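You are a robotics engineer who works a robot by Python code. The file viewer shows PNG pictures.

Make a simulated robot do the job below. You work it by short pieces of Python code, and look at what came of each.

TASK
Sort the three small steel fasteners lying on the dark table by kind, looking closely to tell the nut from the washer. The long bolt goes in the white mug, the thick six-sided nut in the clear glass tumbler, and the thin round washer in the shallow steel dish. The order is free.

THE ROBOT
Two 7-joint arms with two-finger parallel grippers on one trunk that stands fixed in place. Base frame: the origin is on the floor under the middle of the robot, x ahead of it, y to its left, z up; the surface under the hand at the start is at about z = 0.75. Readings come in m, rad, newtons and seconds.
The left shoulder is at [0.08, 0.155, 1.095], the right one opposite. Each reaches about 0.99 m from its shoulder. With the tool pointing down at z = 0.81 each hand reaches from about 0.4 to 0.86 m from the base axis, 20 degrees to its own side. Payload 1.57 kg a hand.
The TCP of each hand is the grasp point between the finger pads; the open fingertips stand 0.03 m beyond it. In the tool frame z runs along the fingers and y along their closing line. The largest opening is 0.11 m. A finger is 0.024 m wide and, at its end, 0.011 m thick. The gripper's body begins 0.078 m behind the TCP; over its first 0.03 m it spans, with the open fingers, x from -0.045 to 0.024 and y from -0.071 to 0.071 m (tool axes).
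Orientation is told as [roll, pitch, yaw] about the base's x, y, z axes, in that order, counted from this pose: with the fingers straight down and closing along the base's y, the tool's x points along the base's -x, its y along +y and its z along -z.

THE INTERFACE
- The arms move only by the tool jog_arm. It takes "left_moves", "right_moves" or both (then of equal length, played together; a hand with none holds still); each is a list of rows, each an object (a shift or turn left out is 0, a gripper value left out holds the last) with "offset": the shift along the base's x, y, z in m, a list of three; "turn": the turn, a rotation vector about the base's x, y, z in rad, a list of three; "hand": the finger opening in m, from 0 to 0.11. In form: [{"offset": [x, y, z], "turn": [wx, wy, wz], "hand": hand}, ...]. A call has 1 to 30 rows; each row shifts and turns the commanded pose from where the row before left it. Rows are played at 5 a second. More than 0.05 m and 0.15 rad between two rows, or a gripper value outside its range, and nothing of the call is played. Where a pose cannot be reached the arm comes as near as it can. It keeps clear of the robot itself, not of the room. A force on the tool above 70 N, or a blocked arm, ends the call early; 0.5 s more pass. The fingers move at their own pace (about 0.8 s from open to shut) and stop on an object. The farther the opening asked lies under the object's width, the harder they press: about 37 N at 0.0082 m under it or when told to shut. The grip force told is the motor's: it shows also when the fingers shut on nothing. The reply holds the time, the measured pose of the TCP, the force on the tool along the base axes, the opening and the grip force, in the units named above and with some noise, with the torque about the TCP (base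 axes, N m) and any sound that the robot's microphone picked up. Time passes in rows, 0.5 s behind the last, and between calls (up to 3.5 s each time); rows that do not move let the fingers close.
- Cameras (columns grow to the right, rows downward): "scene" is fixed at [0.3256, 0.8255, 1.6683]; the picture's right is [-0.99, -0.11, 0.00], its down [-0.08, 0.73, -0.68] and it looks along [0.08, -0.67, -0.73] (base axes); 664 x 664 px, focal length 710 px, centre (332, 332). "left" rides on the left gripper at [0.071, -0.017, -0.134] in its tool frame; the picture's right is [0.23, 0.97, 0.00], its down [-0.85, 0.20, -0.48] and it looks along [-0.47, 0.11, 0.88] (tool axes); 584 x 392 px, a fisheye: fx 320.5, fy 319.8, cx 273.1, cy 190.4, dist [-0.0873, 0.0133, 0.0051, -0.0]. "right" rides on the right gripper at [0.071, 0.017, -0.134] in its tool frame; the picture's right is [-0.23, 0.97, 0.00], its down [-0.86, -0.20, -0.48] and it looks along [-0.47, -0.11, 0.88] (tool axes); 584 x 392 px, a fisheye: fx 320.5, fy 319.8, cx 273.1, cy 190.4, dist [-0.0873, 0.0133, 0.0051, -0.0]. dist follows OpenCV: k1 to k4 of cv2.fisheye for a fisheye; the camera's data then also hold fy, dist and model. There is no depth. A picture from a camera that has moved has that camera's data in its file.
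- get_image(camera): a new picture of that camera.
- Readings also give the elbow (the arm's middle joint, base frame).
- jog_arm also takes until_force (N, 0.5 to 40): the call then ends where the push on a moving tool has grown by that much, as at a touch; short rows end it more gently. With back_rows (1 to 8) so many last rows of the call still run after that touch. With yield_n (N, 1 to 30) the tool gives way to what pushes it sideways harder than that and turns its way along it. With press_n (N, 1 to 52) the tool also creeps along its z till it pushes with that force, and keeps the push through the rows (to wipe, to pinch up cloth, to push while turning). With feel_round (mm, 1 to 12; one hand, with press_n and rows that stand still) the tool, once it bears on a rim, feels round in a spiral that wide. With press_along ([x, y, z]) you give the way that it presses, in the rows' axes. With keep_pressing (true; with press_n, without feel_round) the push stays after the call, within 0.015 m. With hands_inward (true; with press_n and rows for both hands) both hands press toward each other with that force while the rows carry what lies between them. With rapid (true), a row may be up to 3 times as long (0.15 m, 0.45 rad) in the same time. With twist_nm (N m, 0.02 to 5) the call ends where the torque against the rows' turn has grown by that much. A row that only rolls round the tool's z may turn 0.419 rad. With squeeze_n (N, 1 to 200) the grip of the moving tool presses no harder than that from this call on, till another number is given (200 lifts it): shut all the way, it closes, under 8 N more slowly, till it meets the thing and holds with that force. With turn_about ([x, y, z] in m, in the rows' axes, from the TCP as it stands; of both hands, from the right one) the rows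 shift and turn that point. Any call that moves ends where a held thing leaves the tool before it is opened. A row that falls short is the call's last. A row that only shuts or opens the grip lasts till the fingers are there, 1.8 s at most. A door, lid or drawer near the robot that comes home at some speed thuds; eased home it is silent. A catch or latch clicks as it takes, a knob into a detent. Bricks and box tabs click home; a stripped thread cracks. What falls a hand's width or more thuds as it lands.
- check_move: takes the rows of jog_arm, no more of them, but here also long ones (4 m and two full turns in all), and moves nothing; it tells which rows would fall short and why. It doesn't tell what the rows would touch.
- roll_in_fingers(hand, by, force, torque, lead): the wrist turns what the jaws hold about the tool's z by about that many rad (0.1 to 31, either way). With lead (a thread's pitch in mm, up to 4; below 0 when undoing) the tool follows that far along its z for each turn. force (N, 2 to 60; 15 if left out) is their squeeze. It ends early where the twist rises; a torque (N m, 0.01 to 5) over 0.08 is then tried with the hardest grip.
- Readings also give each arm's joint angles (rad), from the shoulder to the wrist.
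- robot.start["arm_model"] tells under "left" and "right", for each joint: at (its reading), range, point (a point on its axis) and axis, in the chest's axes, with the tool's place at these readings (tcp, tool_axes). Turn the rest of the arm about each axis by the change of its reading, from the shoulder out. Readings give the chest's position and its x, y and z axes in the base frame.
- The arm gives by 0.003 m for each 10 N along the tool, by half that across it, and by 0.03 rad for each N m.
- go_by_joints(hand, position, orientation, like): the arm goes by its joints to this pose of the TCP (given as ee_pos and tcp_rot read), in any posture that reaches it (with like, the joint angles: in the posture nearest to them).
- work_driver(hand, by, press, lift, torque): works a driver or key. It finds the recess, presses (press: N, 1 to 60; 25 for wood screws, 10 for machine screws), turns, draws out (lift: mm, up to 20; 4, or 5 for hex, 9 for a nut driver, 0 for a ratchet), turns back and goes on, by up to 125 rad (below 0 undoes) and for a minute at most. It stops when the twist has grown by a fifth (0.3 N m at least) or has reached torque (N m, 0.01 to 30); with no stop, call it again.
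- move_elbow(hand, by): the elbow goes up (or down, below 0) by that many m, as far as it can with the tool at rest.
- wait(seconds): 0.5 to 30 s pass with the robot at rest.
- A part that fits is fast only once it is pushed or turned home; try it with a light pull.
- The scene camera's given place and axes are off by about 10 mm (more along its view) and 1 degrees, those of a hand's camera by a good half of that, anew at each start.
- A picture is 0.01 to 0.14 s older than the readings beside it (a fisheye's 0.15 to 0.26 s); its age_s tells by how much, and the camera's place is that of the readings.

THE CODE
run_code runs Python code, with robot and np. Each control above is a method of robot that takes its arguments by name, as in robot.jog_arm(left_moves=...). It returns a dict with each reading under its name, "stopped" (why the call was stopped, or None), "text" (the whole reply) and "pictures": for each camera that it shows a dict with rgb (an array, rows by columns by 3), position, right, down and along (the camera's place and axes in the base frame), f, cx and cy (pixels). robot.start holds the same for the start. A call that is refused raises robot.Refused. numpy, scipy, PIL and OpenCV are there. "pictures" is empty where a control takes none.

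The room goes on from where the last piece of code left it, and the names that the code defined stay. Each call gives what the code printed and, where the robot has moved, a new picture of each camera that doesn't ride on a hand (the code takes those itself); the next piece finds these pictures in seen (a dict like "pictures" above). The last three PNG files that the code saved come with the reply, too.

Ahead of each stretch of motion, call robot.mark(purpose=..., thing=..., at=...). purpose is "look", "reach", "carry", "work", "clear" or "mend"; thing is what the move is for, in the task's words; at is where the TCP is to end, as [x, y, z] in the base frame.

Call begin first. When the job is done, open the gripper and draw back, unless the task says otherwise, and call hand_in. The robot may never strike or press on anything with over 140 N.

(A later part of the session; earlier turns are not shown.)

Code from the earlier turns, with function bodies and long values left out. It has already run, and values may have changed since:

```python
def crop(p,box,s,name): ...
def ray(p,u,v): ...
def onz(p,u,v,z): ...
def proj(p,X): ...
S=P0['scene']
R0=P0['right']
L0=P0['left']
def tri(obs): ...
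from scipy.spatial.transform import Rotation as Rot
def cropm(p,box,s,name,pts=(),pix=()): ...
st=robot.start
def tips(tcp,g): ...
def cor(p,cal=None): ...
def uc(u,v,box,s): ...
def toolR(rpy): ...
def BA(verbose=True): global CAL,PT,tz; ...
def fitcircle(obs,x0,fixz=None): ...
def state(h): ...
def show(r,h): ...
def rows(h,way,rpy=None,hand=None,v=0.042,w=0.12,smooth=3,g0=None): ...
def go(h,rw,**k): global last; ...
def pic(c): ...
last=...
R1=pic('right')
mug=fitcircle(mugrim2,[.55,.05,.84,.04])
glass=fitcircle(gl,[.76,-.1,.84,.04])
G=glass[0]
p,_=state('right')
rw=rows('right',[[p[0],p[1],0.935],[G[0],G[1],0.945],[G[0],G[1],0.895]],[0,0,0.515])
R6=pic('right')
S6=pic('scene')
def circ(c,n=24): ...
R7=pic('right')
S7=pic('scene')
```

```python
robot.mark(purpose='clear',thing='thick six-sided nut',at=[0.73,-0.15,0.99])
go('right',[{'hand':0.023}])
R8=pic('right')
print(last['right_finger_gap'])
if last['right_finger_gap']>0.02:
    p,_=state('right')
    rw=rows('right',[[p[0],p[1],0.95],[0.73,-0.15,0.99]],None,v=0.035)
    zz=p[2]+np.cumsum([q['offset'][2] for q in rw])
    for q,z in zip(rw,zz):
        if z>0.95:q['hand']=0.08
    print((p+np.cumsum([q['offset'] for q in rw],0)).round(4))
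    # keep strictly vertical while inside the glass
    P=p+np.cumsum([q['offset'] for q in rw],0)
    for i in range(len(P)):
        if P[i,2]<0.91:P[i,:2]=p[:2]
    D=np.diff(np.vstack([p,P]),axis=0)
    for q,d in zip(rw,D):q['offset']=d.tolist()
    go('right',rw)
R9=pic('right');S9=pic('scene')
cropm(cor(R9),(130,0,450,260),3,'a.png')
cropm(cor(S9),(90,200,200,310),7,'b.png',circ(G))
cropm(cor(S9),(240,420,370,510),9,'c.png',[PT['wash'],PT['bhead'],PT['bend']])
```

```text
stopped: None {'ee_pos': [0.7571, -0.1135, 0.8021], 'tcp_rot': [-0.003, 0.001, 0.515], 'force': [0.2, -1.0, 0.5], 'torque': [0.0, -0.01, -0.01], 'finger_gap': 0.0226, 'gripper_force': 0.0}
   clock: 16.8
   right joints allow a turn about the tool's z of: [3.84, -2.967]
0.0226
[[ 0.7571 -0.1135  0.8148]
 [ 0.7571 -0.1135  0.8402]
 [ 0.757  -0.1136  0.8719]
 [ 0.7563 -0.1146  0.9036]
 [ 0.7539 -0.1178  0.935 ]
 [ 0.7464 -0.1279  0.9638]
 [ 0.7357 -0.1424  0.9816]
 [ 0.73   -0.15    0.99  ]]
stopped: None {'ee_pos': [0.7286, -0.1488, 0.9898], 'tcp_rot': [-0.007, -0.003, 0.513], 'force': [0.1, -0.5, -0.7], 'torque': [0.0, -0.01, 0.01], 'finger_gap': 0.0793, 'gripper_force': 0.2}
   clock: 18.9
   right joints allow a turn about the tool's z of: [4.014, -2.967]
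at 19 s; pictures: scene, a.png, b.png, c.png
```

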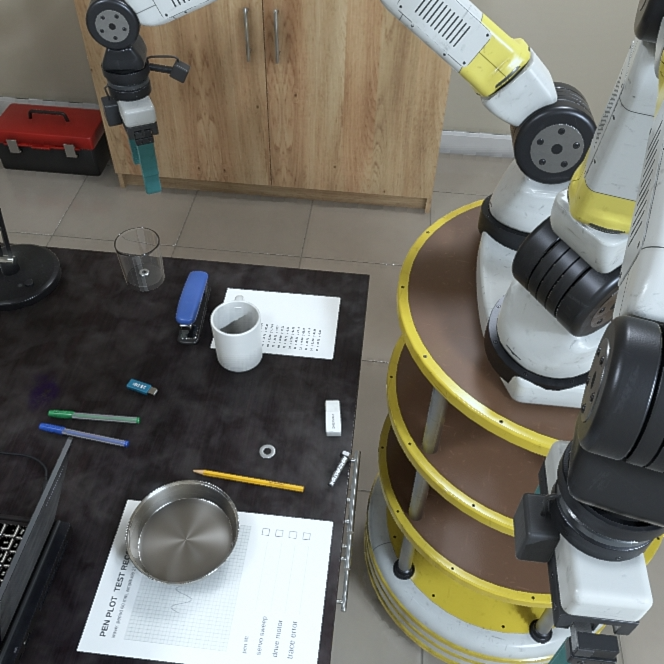

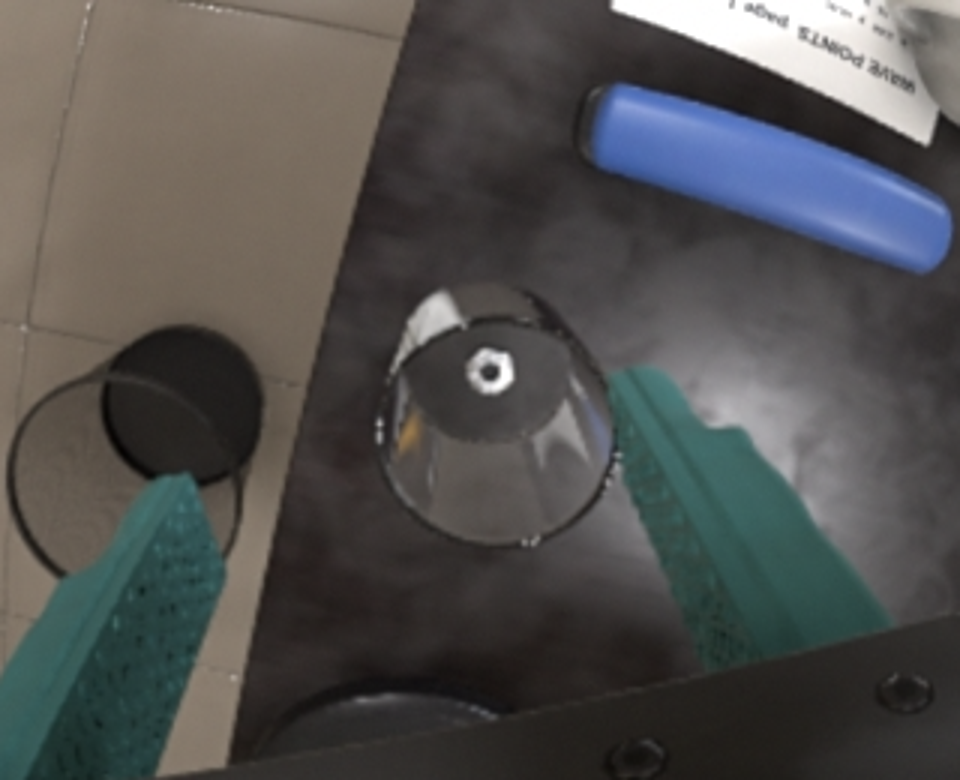

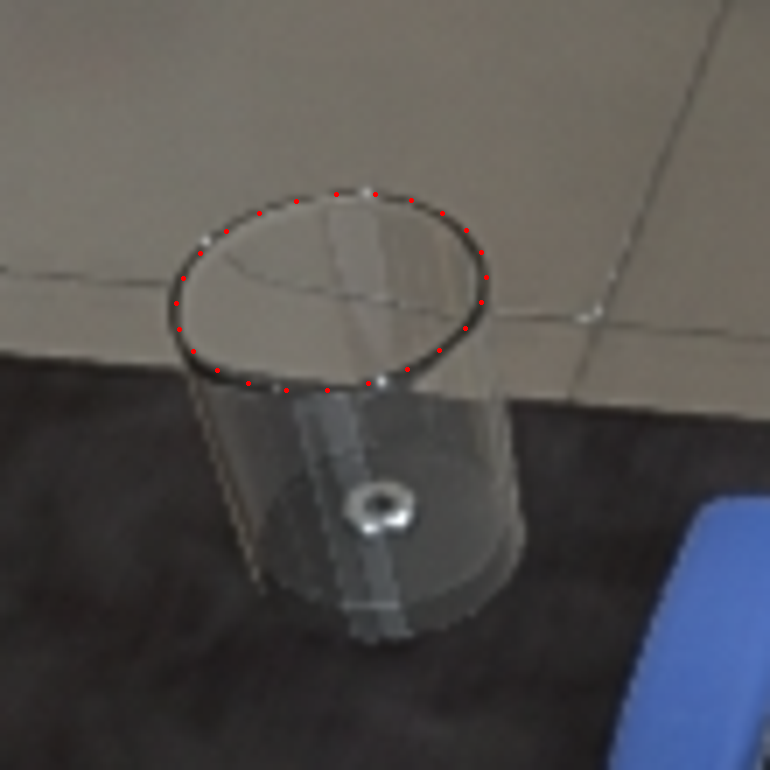

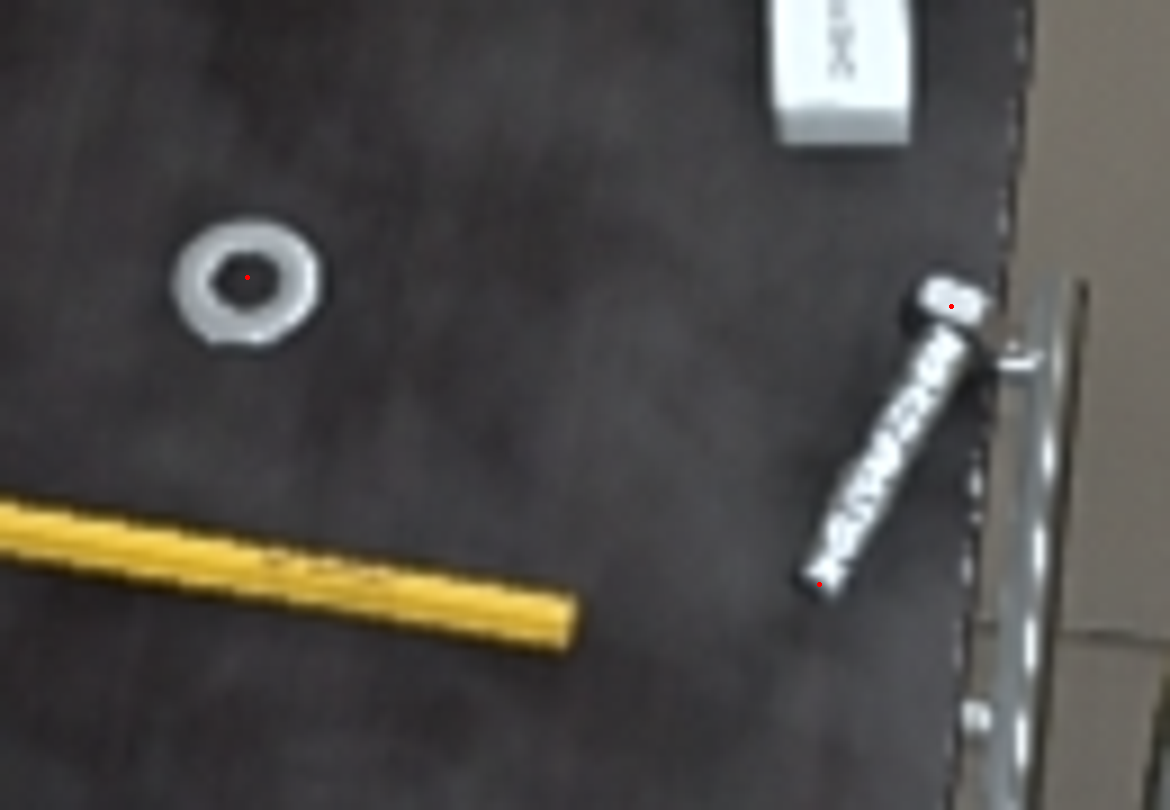

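```python
rw=rows('left',[[0.35,0.275,0.95],[0.358,0.2575,0.825]],[0,0,1.274],hand=0.04)
ck=robot.check_move(left_moves=rw+[{'offset':[0,0,-0.043]},{'offset':[0,0,0.13]},{'offset':[0.188,-0.203,0.0]},{'offset':[0,0,-0.11]}])
print(len(rw),ck['text'])
if 'every row is in reach' in ck['text']:
    robot.mark(purpose='reach',thing='long bolt',at=[0.358,0.2575,0.7825])
    go('left',rw)
    L1=pic('left');S10=pic('scene')
    cropm(cor(L1),(0,0,584,392),2.5,'a.png',[PT[k] for k in('wash','bhead','bend','eraser','p1b','pencil')])
    p,r=state('left')
    cropm(cor(L1),(160,60,400,260),5,'b.png',[PT['bhead'],PT['bend']]+[p+r.apply([dx,dy,-.03]) for dx in(-.012,.012) for dy in(-.02,.02)])
```

```text
15 every row is in reach
stopped: None {'ee_pos': [0.3554, 0.2558, 0.8273], 'tcp_rot': [0.004, -0.005, 1.272], 'force': [0.8, 0.4, 0.8], 'torque': [0.01, 0.01, -0.03], 'finger_gap': 0.0401, 'gripper_force': 0.0}
   clock: 23.0
   left joints allow a turn about the tool's z of: [5.236, -3.491]
at 23 s; pictures: scene, a.png, b.png
```

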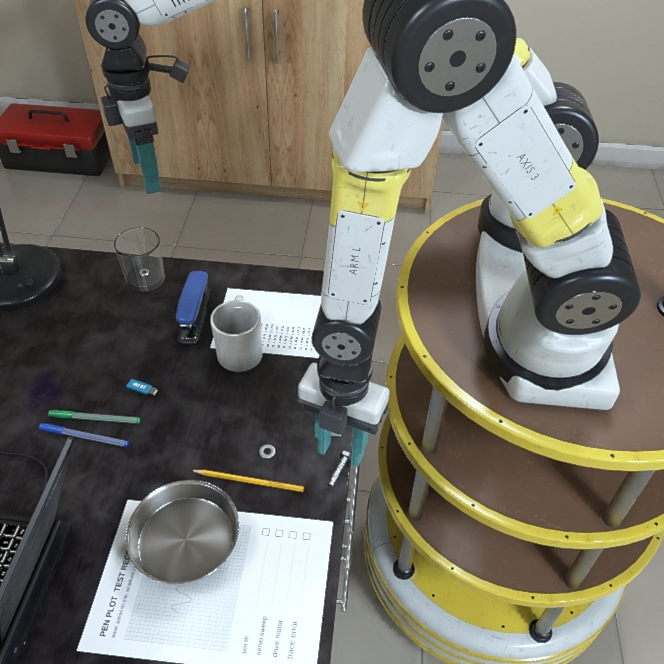

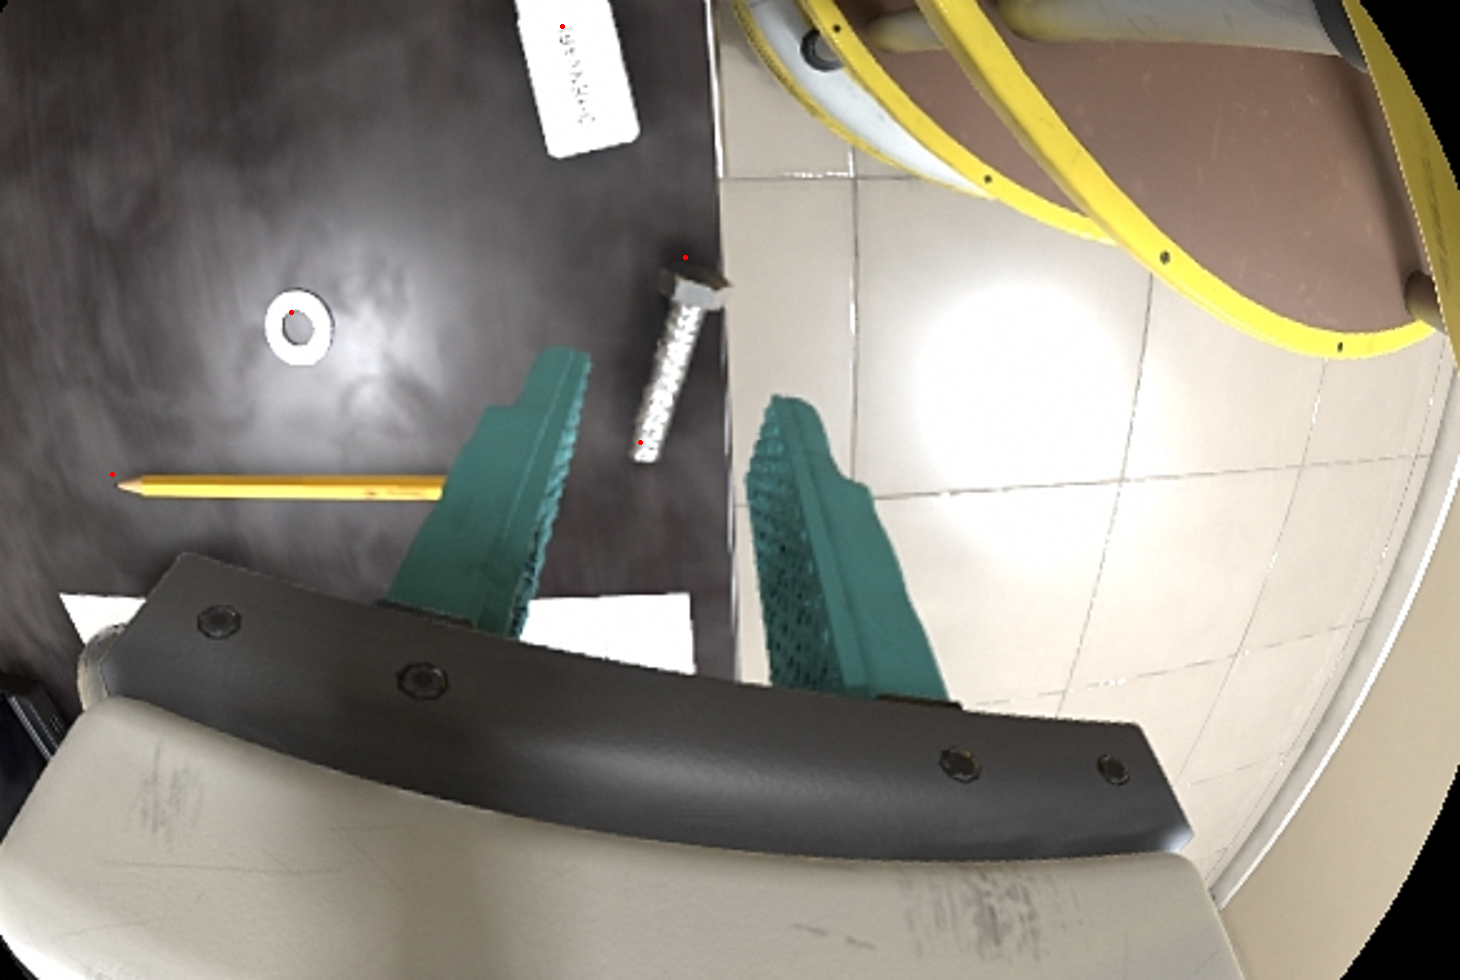

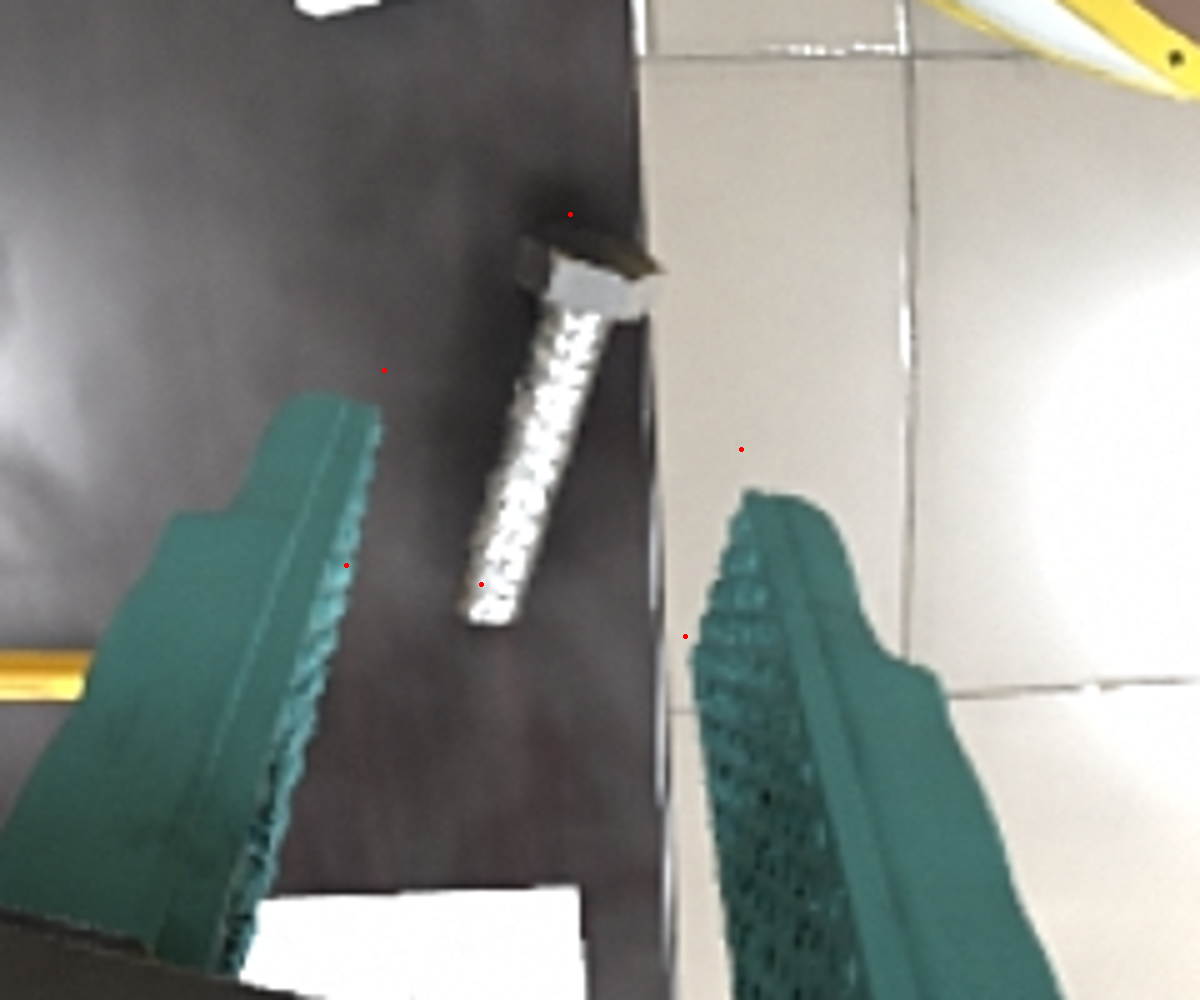

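```python
def Mof(p): return np.stack([p['right'],p['down'],p['along']],1)
def tcp_from(p):
    p0={'left':L0,'right':R0}[p['cam']];h=p['cam']
    t0=np.array(st[h+'_ee_pos']);r0=toolR(st[h+'_tcp_rot'])
    D=Mof(p)@Mof(p0).T
    return p['position']+D@(t0-p0['position']),Rot.from_matrix(D@r0)
L2=pic('left');S11=pic('scene')
for q in(L1,L2):
    a,b=tcp_from(q);print(a.round(4),b.as_euler('xyz').round(4),q['age_s'])
p,r=tcp_from(L2)
cropm(cor(L2),(0,0,584,392),2.5,'a.png',[PT[k] for k in('wash','bhead','bend','eraser','p1b','pencil')])
cropm(cor(L2),(160,60,400,260),5,'b.png',[PT['bhead'],PT['bend']]+[p+r.apply([dx,dy,-.03]) for dx in(-.012,.012) for dy in(-.02,.02)])
cropm(cor(S11),(290,400,390,500),9,'c.png',[PT['bhead'],PT['bend']]+[p+r.apply([dx,dy,-.03]) for dx in(-.012,.012) for dy in(-.02,.02)])
```

```text
[0.3552 0.2587 0.8285] [ 0.0034 -0.0044  1.2719] 0.204
[0.3552 0.2587 0.8285] [ 0.0034 -0.0044  1.2719] 0.204
at 23 s; pictures: a.png, b.png, c.png
```

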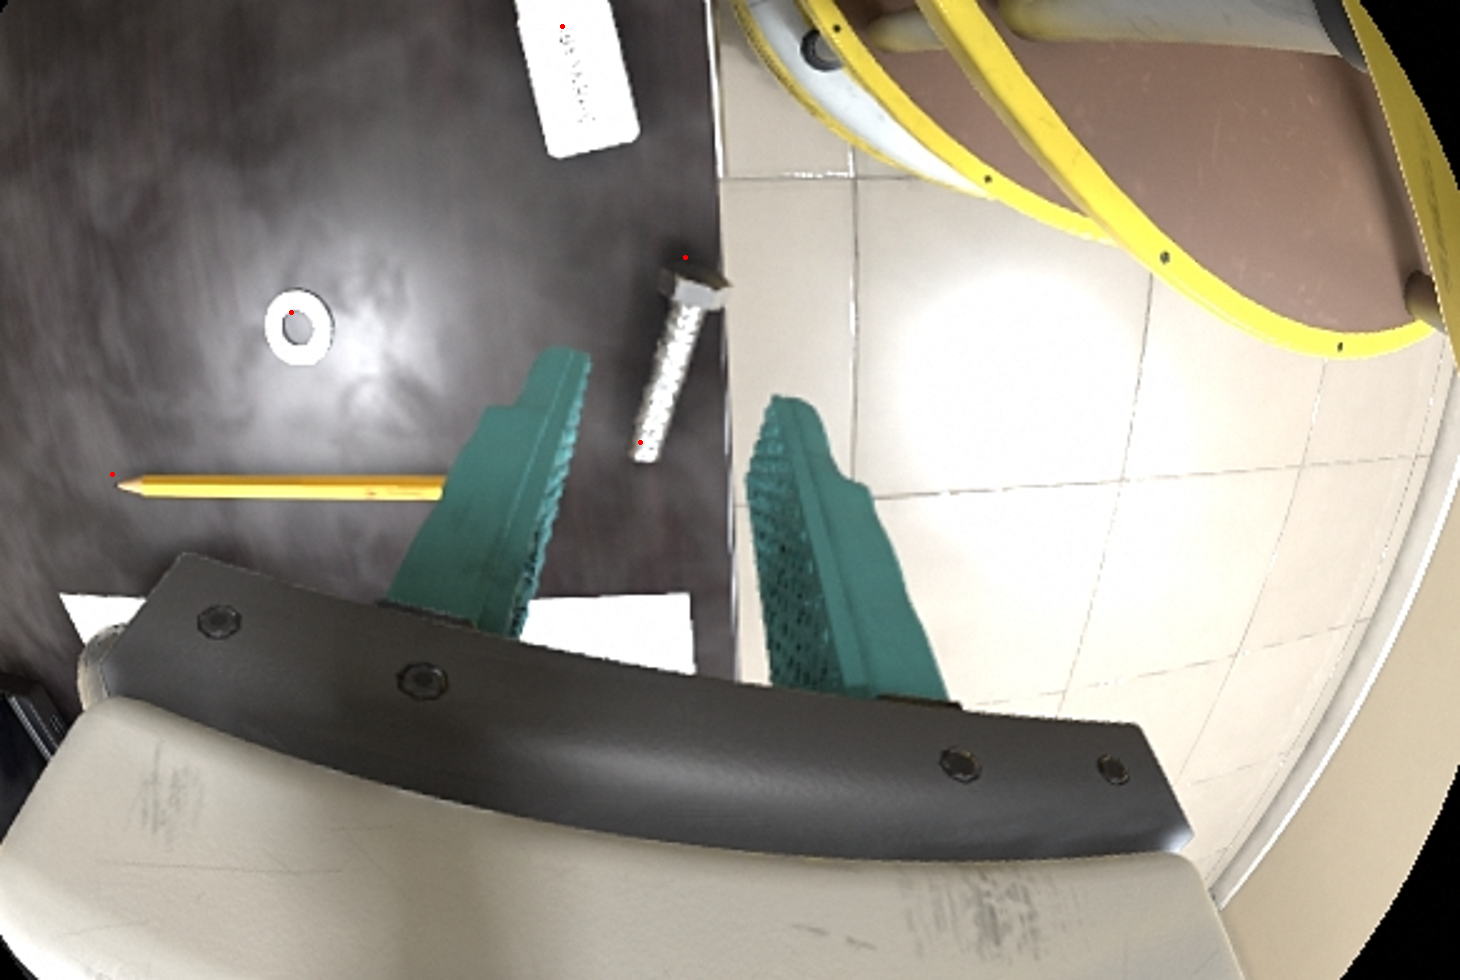

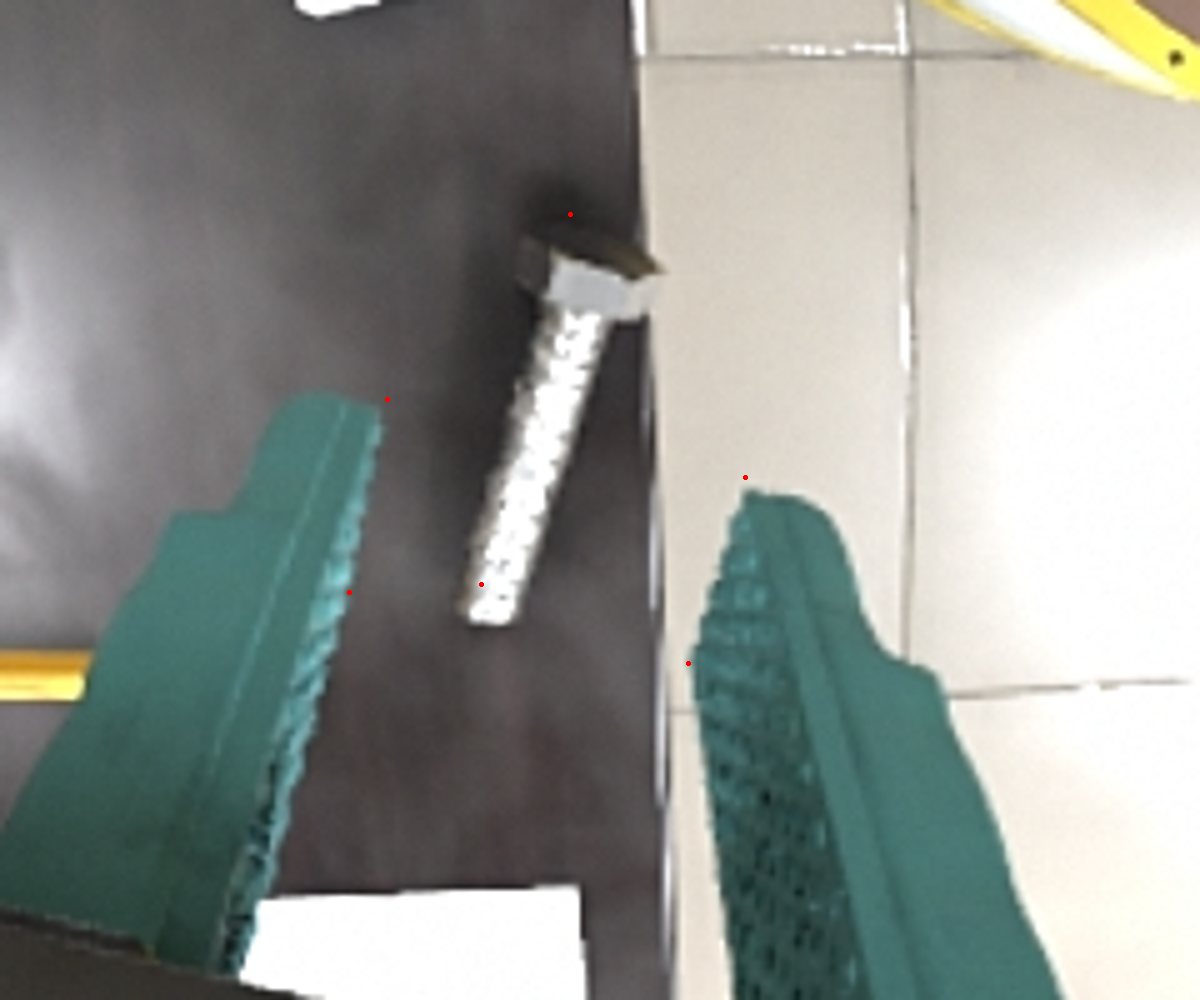

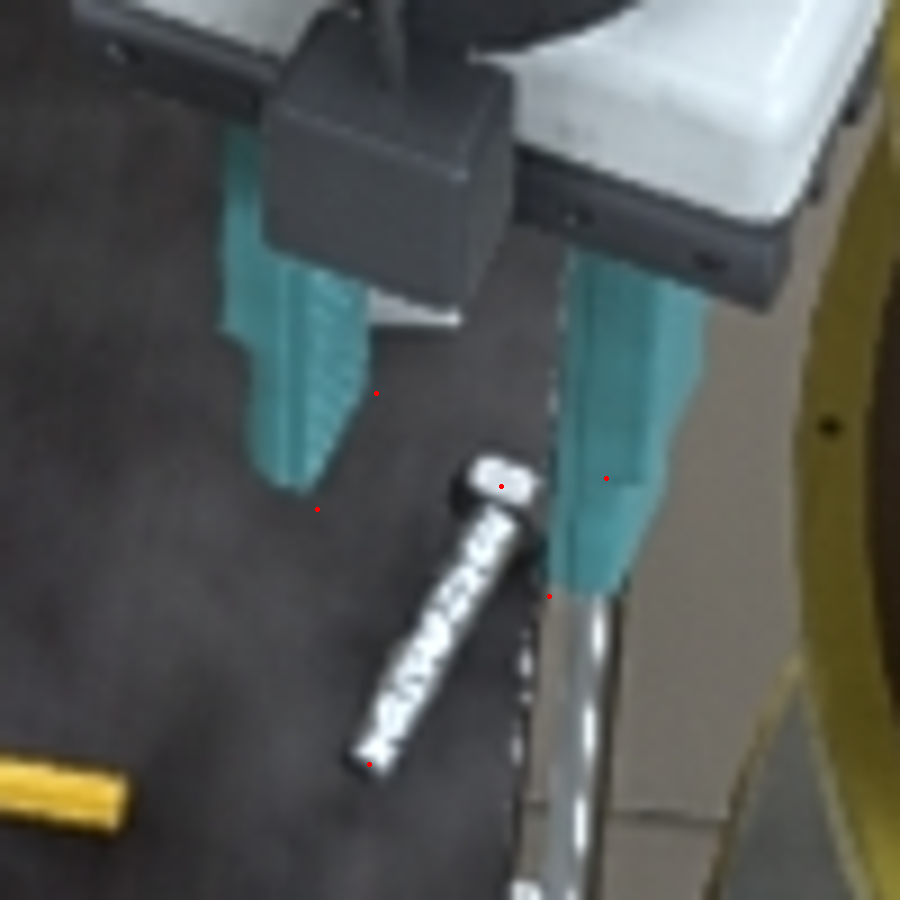

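```python
b=(160,60)
Hh=onz(cor(L2),*uc(592,252,b,5),tz+.0085);Hn=onz(cor(L2),*uc(575,320,b,5),tz+.008);E=onz(cor(L2),*uc(488,618,b,5),tz+.005)
print(Hh,Hn,E,np.linalg.norm(E-Hh),np.arctan2(*(E-Hn)[1::-1]))
mid=(Hh+E)/2;print(mid,mid-p, r.inv().apply(mid-p))
W=onz(cor(L2),*uc(298.5,327,(0,0),2.5),tz+.002);print(W,PT['wash'])
print(onz(cor(L2),*uc(655,450,b,5),tz))
```

```text
[0.34785704 0.23634056 0.75997784] [0.35067594 0.24565028 0.75947784] [0.36619816 0.29029789 0.75647784] 0.05709675977919588 1.236207080098246
[0.3570276  0.26331922 0.75822784] [ 0.00179473  0.0046475  -0.0703149 ] [ 0.00465953 -0.0005868  -0.07033456]
[0.46685713 0.23962935 0.75347784] [0.46890041 0.23508694 0.75247194]
[0.340902   0.26792013 0.75147784]
at 23 s; pictures: none, as the robot has not moved
```

```python
pm,_=state('left')
t=pm+np.r_[(mid-p)[:2],0];t[2]=0.7835
robot.mark(purpose='reach',thing='long bolt',at=t.tolist())
go('left',rows('left',[[t[0],t[1],0.805],t],[0.002,-0.002,1.236],v=0.015),until_force=4)
L3=pic('left');p3,r3=tcp_from(L3);print(p3)
cropm(cor(L3),(160,60,400,260),5,'b.png',[Hh,E,p3+r3.apply([0,0,-.026])])
```

```text
stopped: None {'ee_pos': [0.3563, 0.2614, 0.7814], 'tcp_rot': [-0.002, -0.003, 1.237], 'force': [0.9, -0.3, -0.5], 'torque': [-0.02, 0.0, 0.0], 'finger_gap': 0.0401, 'gripper_force': 0.0}
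   clock: 25.2
   left joints allow a turn about the tool's z of: [5.411, -3.491]
[0.35656041 0.26263698 0.78240093]
at 25 s; pictures: scene, b.png
```

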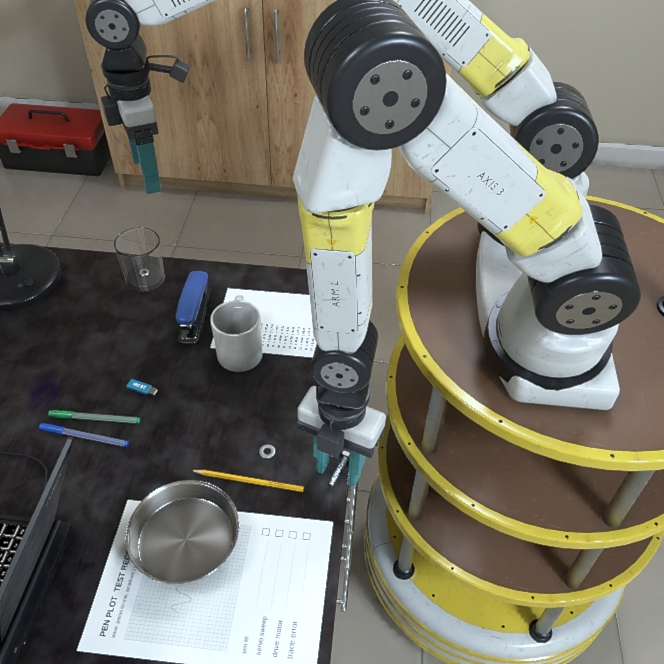

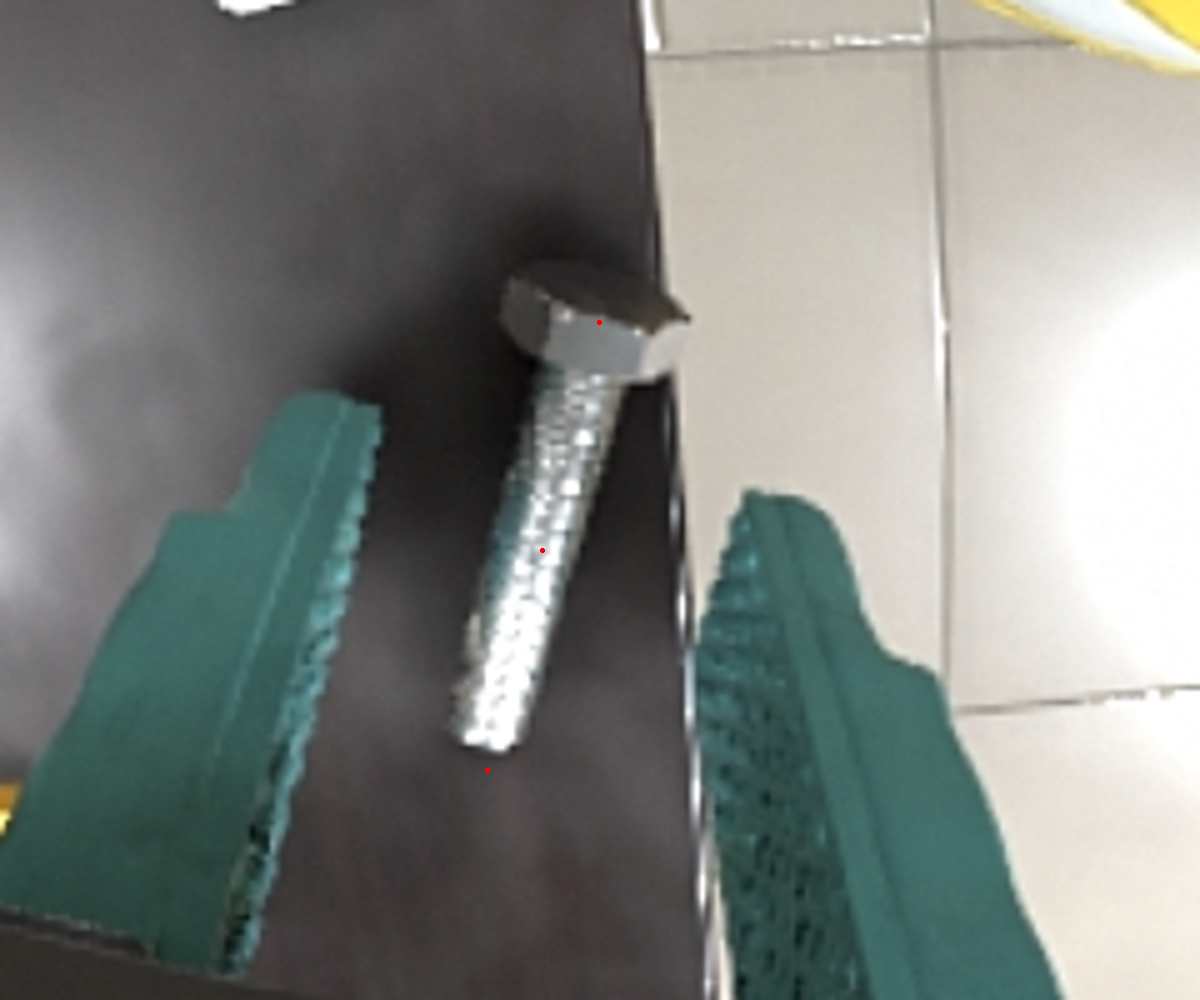

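```python
go('left',[{'hand':0.0}],squeeze_n=25)
L4=pic('left');p4,r4=tcp_from(L4);print(p4)
cropm(cor(L4),(160,60,400,260),5,'b.png',[p4+r4.apply([d,0,-.026]) for d in(-.03,0,.03)])
```

```text
stopped: None {'ee_pos': [0.3563, 0.2615, 0.7833], 'tcp_rot': [0.006, 0.001, 1.238], 'force': [0.5, 0.1, 0.6], 'torque': [0.0, -0.03, 0.02], 'finger_gap': 0.0086, 'gripper_force': 26.8}
   clock: 27.1
   left joints allow a turn about the tool's z of: [5.411, -3.491]
[0.35765885 0.26367045 0.78357526]
at 27 s; pictures: scene, b.png
```

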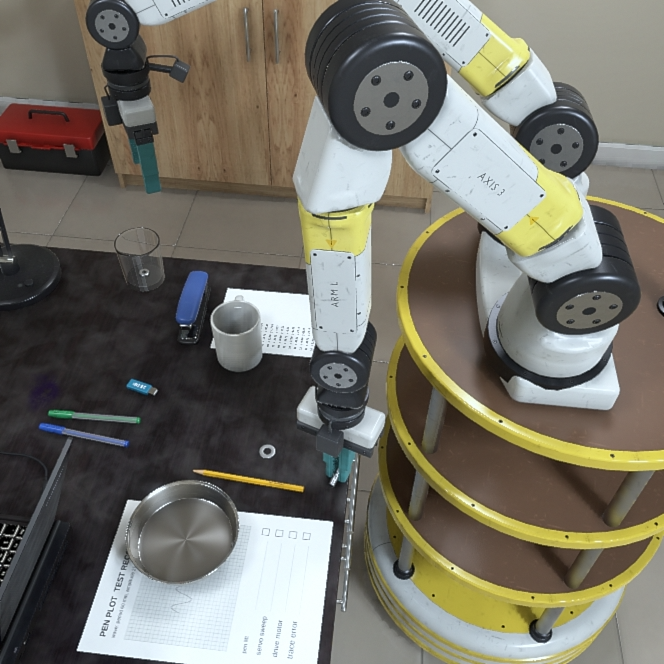

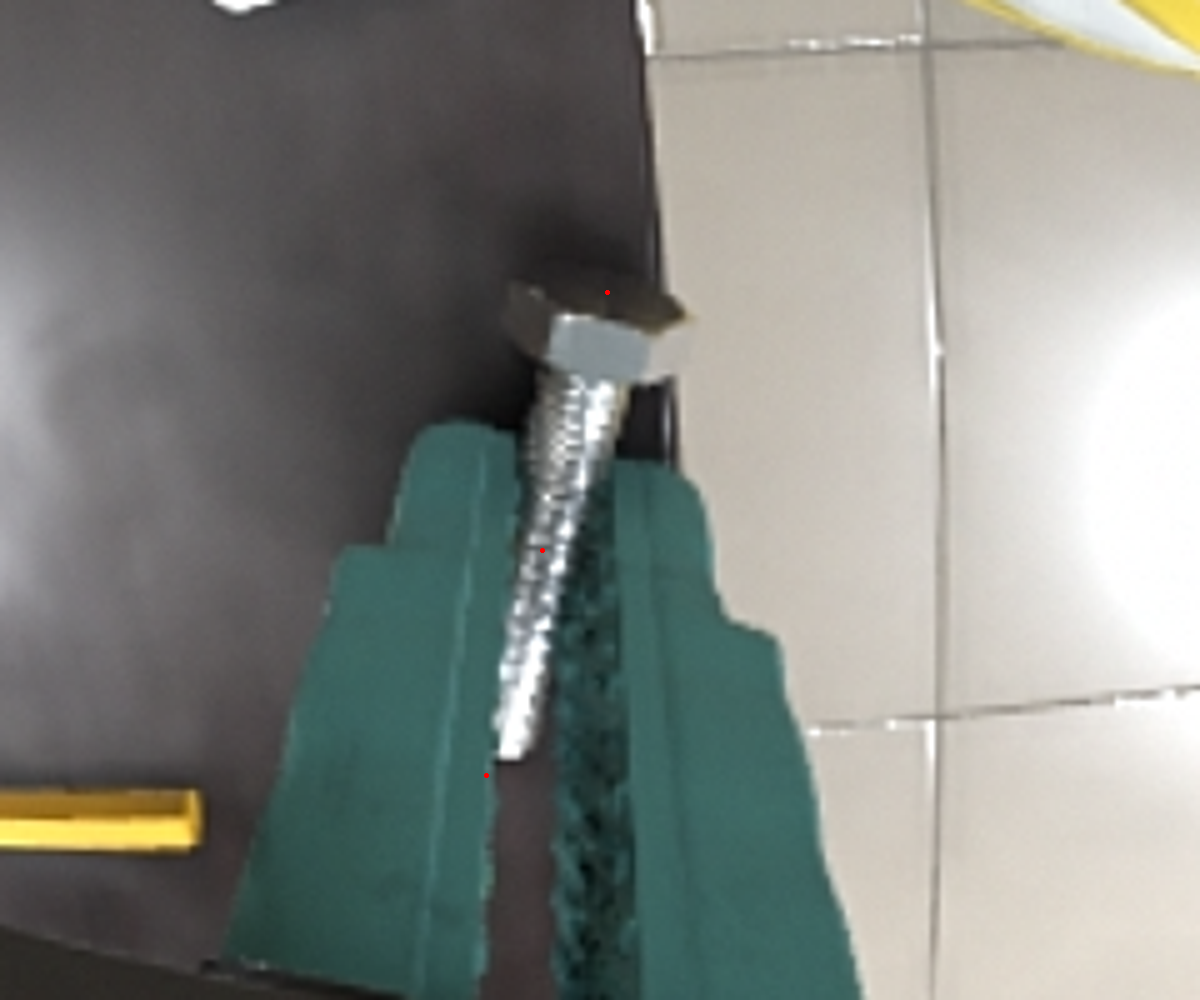

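```python
Mg=mug[0]
pm,_=state('left')
robot.mark(purpose='carry',thing='long bolt',at=[float(Mg[0]),float(Mg[1]),0.80])
rw=rows('left',[[pm[0]+0.003,pm[1],0.86],[Mg[0]-0.02,Mg[1]+0.02,0.95],[Mg[0],Mg[1],0.90]],[0,0,1.236])
print((pm+np.cumsum([q['offset'] for q in rw],0)).round(3))
go('left',rw)
L5=pic('left');S12=pic('scene');p5,r5=tcp_from(L5);print(p5)
cropm(cor(L5),(130,30,410,280),4,'a.png',circ(Mg)+[p5+r5.apply([d,0,-.026]) for d in(-.03,0,.03)])
cropm(cor(S12),(180,260,300,380),8,'b.png',circ(Mg)+[p5+r5.apply([d,0,-.026]) for d in(-.03,0,.03)])
```

```text
[[0.357 0.262 0.799]
 [0.36  0.259 0.83 ]
 [0.377 0.241 0.859]
 [0.4   0.216 0.879]
 [0.424 0.189 0.894]
 [0.448 0.162 0.908]
 [0.473 0.134 0.92 ]
 [0.499 0.106 0.93 ]
 [0.525 0.077 0.933]
 [0.541 0.06  0.914]
 [0.546 0.055 0.9  ]]
stopped: None {'ee_pos': [0.5456, 0.0557, 0.8993], 'tcp_rot': [-0.001, -0.002, 1.236], 'force': [0.3, 0.2, -0.4], 'torque': [0.01, 0.01, 0.03], 'finger_gap': 0.0086, 'gripper_force': 26.8}
   clock: 30.3
   left joints allow a turn about the tool's z of: [5.411, -2.269]
[0.54682556 0.05708358 0.90004777]
at 30 s; pictures: scene, a.png, b.png
```

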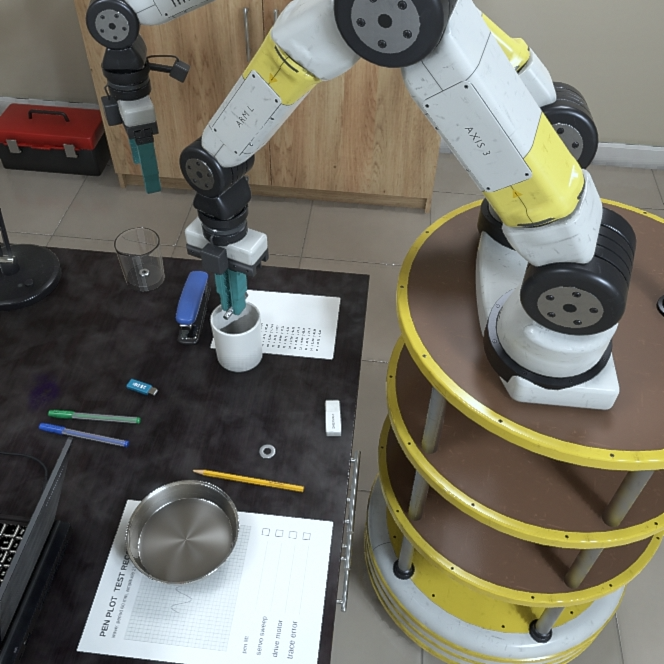

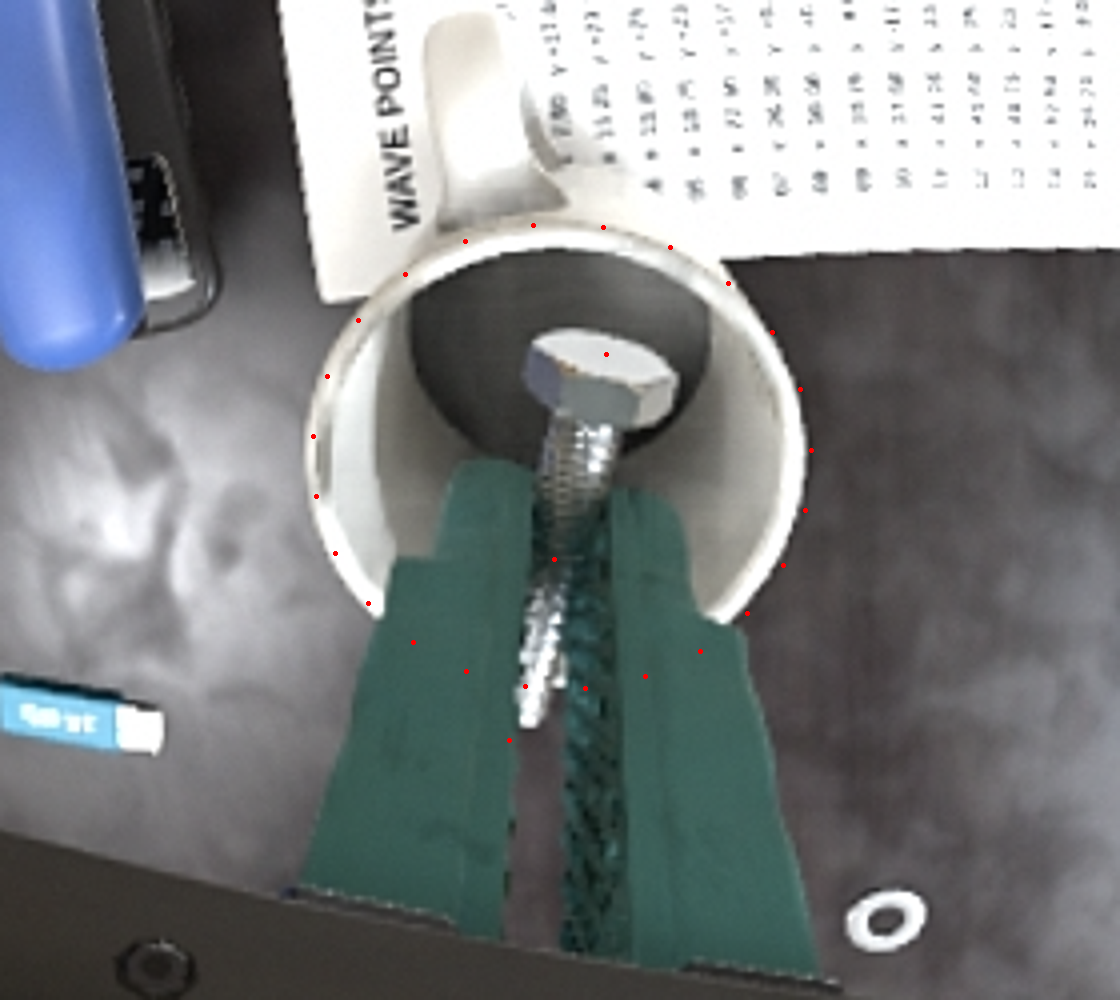

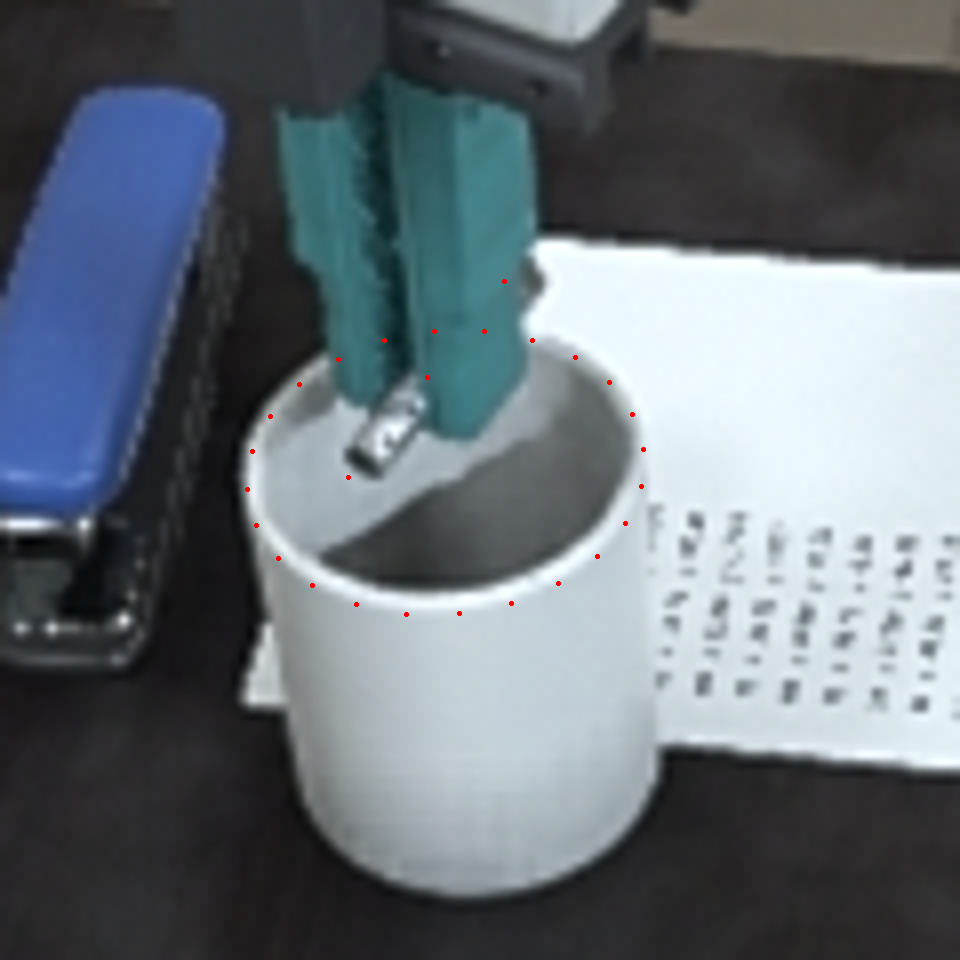

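```python
pm,_=state('left')
t=pm+[0.0005,-0.0005,0];t[2]=0.80
robot.mark(purpose='carry',thing='long bolt',at=t.tolist())
go('left',rows('left',[t],None,v=0.015))
L6=pic('left');S13=pic('scene');p6,r6=tcp_from(L6);print(p6)
cropm(cor(L6),(80,30,460,300),3,'a.png',circ(Mg))
cropm(cor(S13),(180,260,300,380),6,'b.png',circ(Mg))
```

```text
stopped: None {'ee_pos': [0.5483, 0.0546, 0.801], 'tcp_rot': [0.001, -0.002, 1.236], 'force': [0.2, 0.2, -0.4], 'torque': [0.02, 0.0, -0.01], 'finger_gap': 0.0086, 'gripper_force': 26.3}
   clock: 32.6
   left joints allow a turn about the tool's z of: [5.411, -2.443]
[0.54793436 0.05636781 0.80073235]
at 33 s; pictures: scene, a.png, b.png
```

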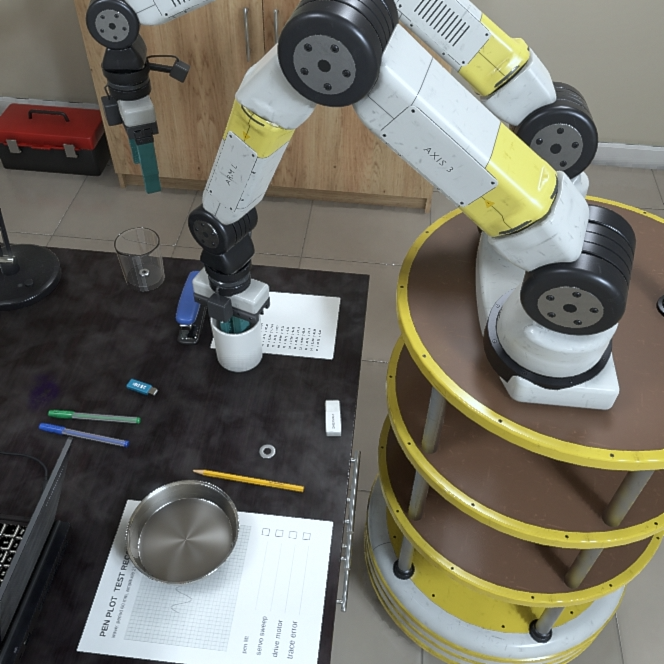

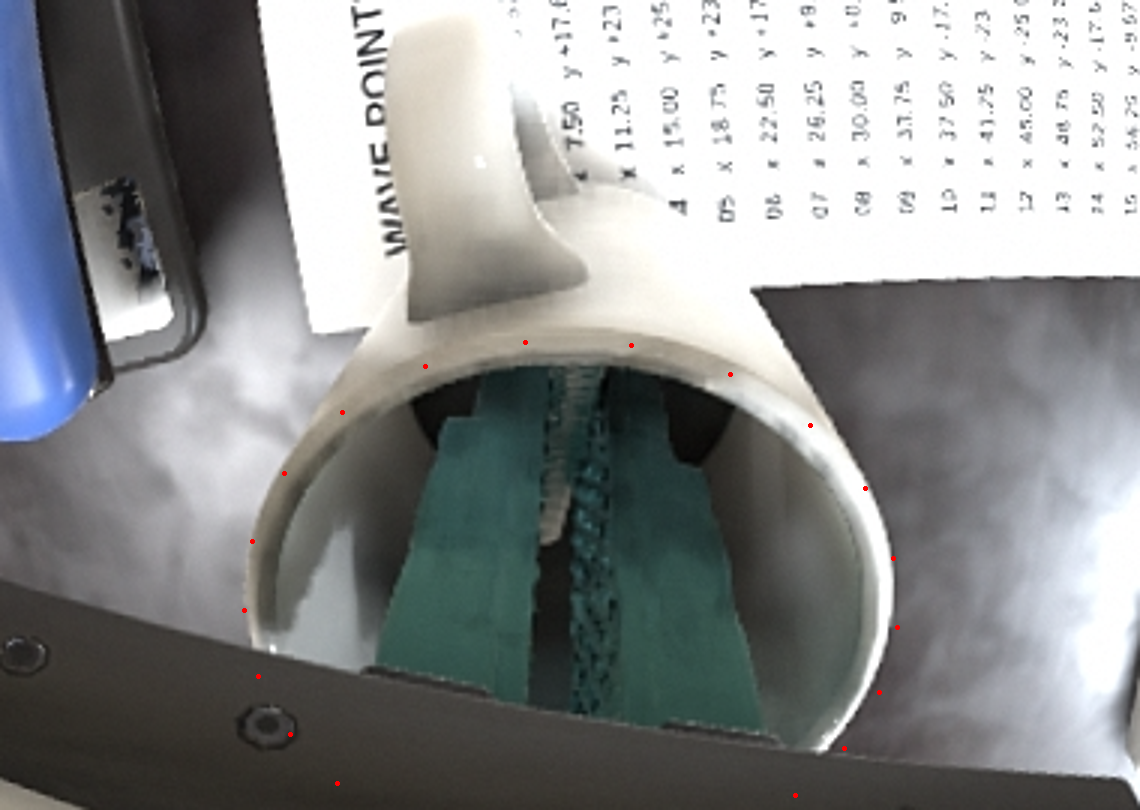

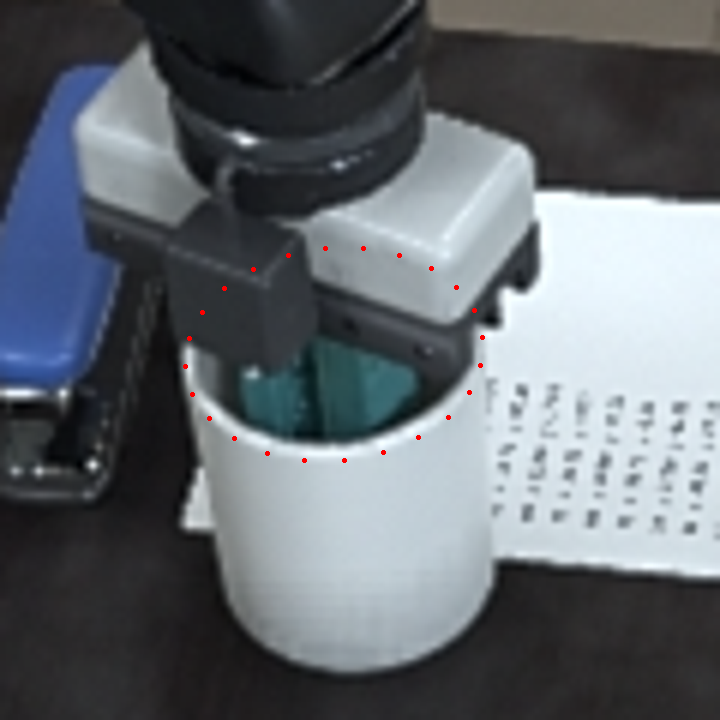

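```python
pm,_=state('left')
robot.mark(purpose='clear',thing='long bolt',at=[pm[0],pm[1],0.90])
go('left',[{'hand':0.022}]+rows('left',[[pm[0],pm[1],0.90]],None,v=0.035))
L7=pic('left');S14=pic('scene')
cropm(cor(L7),(130,30,410,280),4,'a.png',circ(Mg))
cropm(cor(S14),(0,400,340,664),3,'b.png',[PT['wash'],PT['dishc']])
for z in(.9,.95,.97):print(z,onz(cor(S14),70,437,z),onz(cor(S14),0,590,z))
print('hinge',onz(cor(S14),57,521,.77))
dr=[(S,uc(u,v,(0,400),4)) for u,v in[(503,555),(560,420),(750,320),(900,375),(957,510),(880,665),(700,737),(560,682)]]+[(R1,uc(u,v,(0,0),2.5)) for u,v in[(1275,160),(1360,225),(1394,340),(1360,480),(1230,588),(1080,420),(1120,275),(1190,195)]]
dish=fitcircle(dr,[.555,.395,.78,.07]);print(dish)
```

```text
stopped: None {'ee_pos': [0.5476, 0.055, 0.8977], 'tcp_rot': [-0.006, -0.006, 1.237], 'force': [0.7, 0.0, 0.3], 'torque': [0.01, -0.03, 0.03], 'finger_gap': 0.0224, 'gripper_force': 0.0}
   clock: 34.8
   left joints allow a turn about the tool's z of: [5.411, -2.269]
0.9 [0.69990582 0.33907843 0.9       ] [0.70484063 0.54134453 0.9       ]
0.95 [0.67538359 0.3704535  0.95      ] [0.67999747 0.55956544 0.95      ]
0.97 [0.6655747  0.38300352 0.97      ] [0.67006021 0.56685381 0.97      ]
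hinge [0.73266102 0.39271739 0.77      ]
(array([0.5543, 0.3949, 0.7922, 0.0748]), np.float64(0.0042))
at 35 s; pictures: scene, a.png, b.png
```

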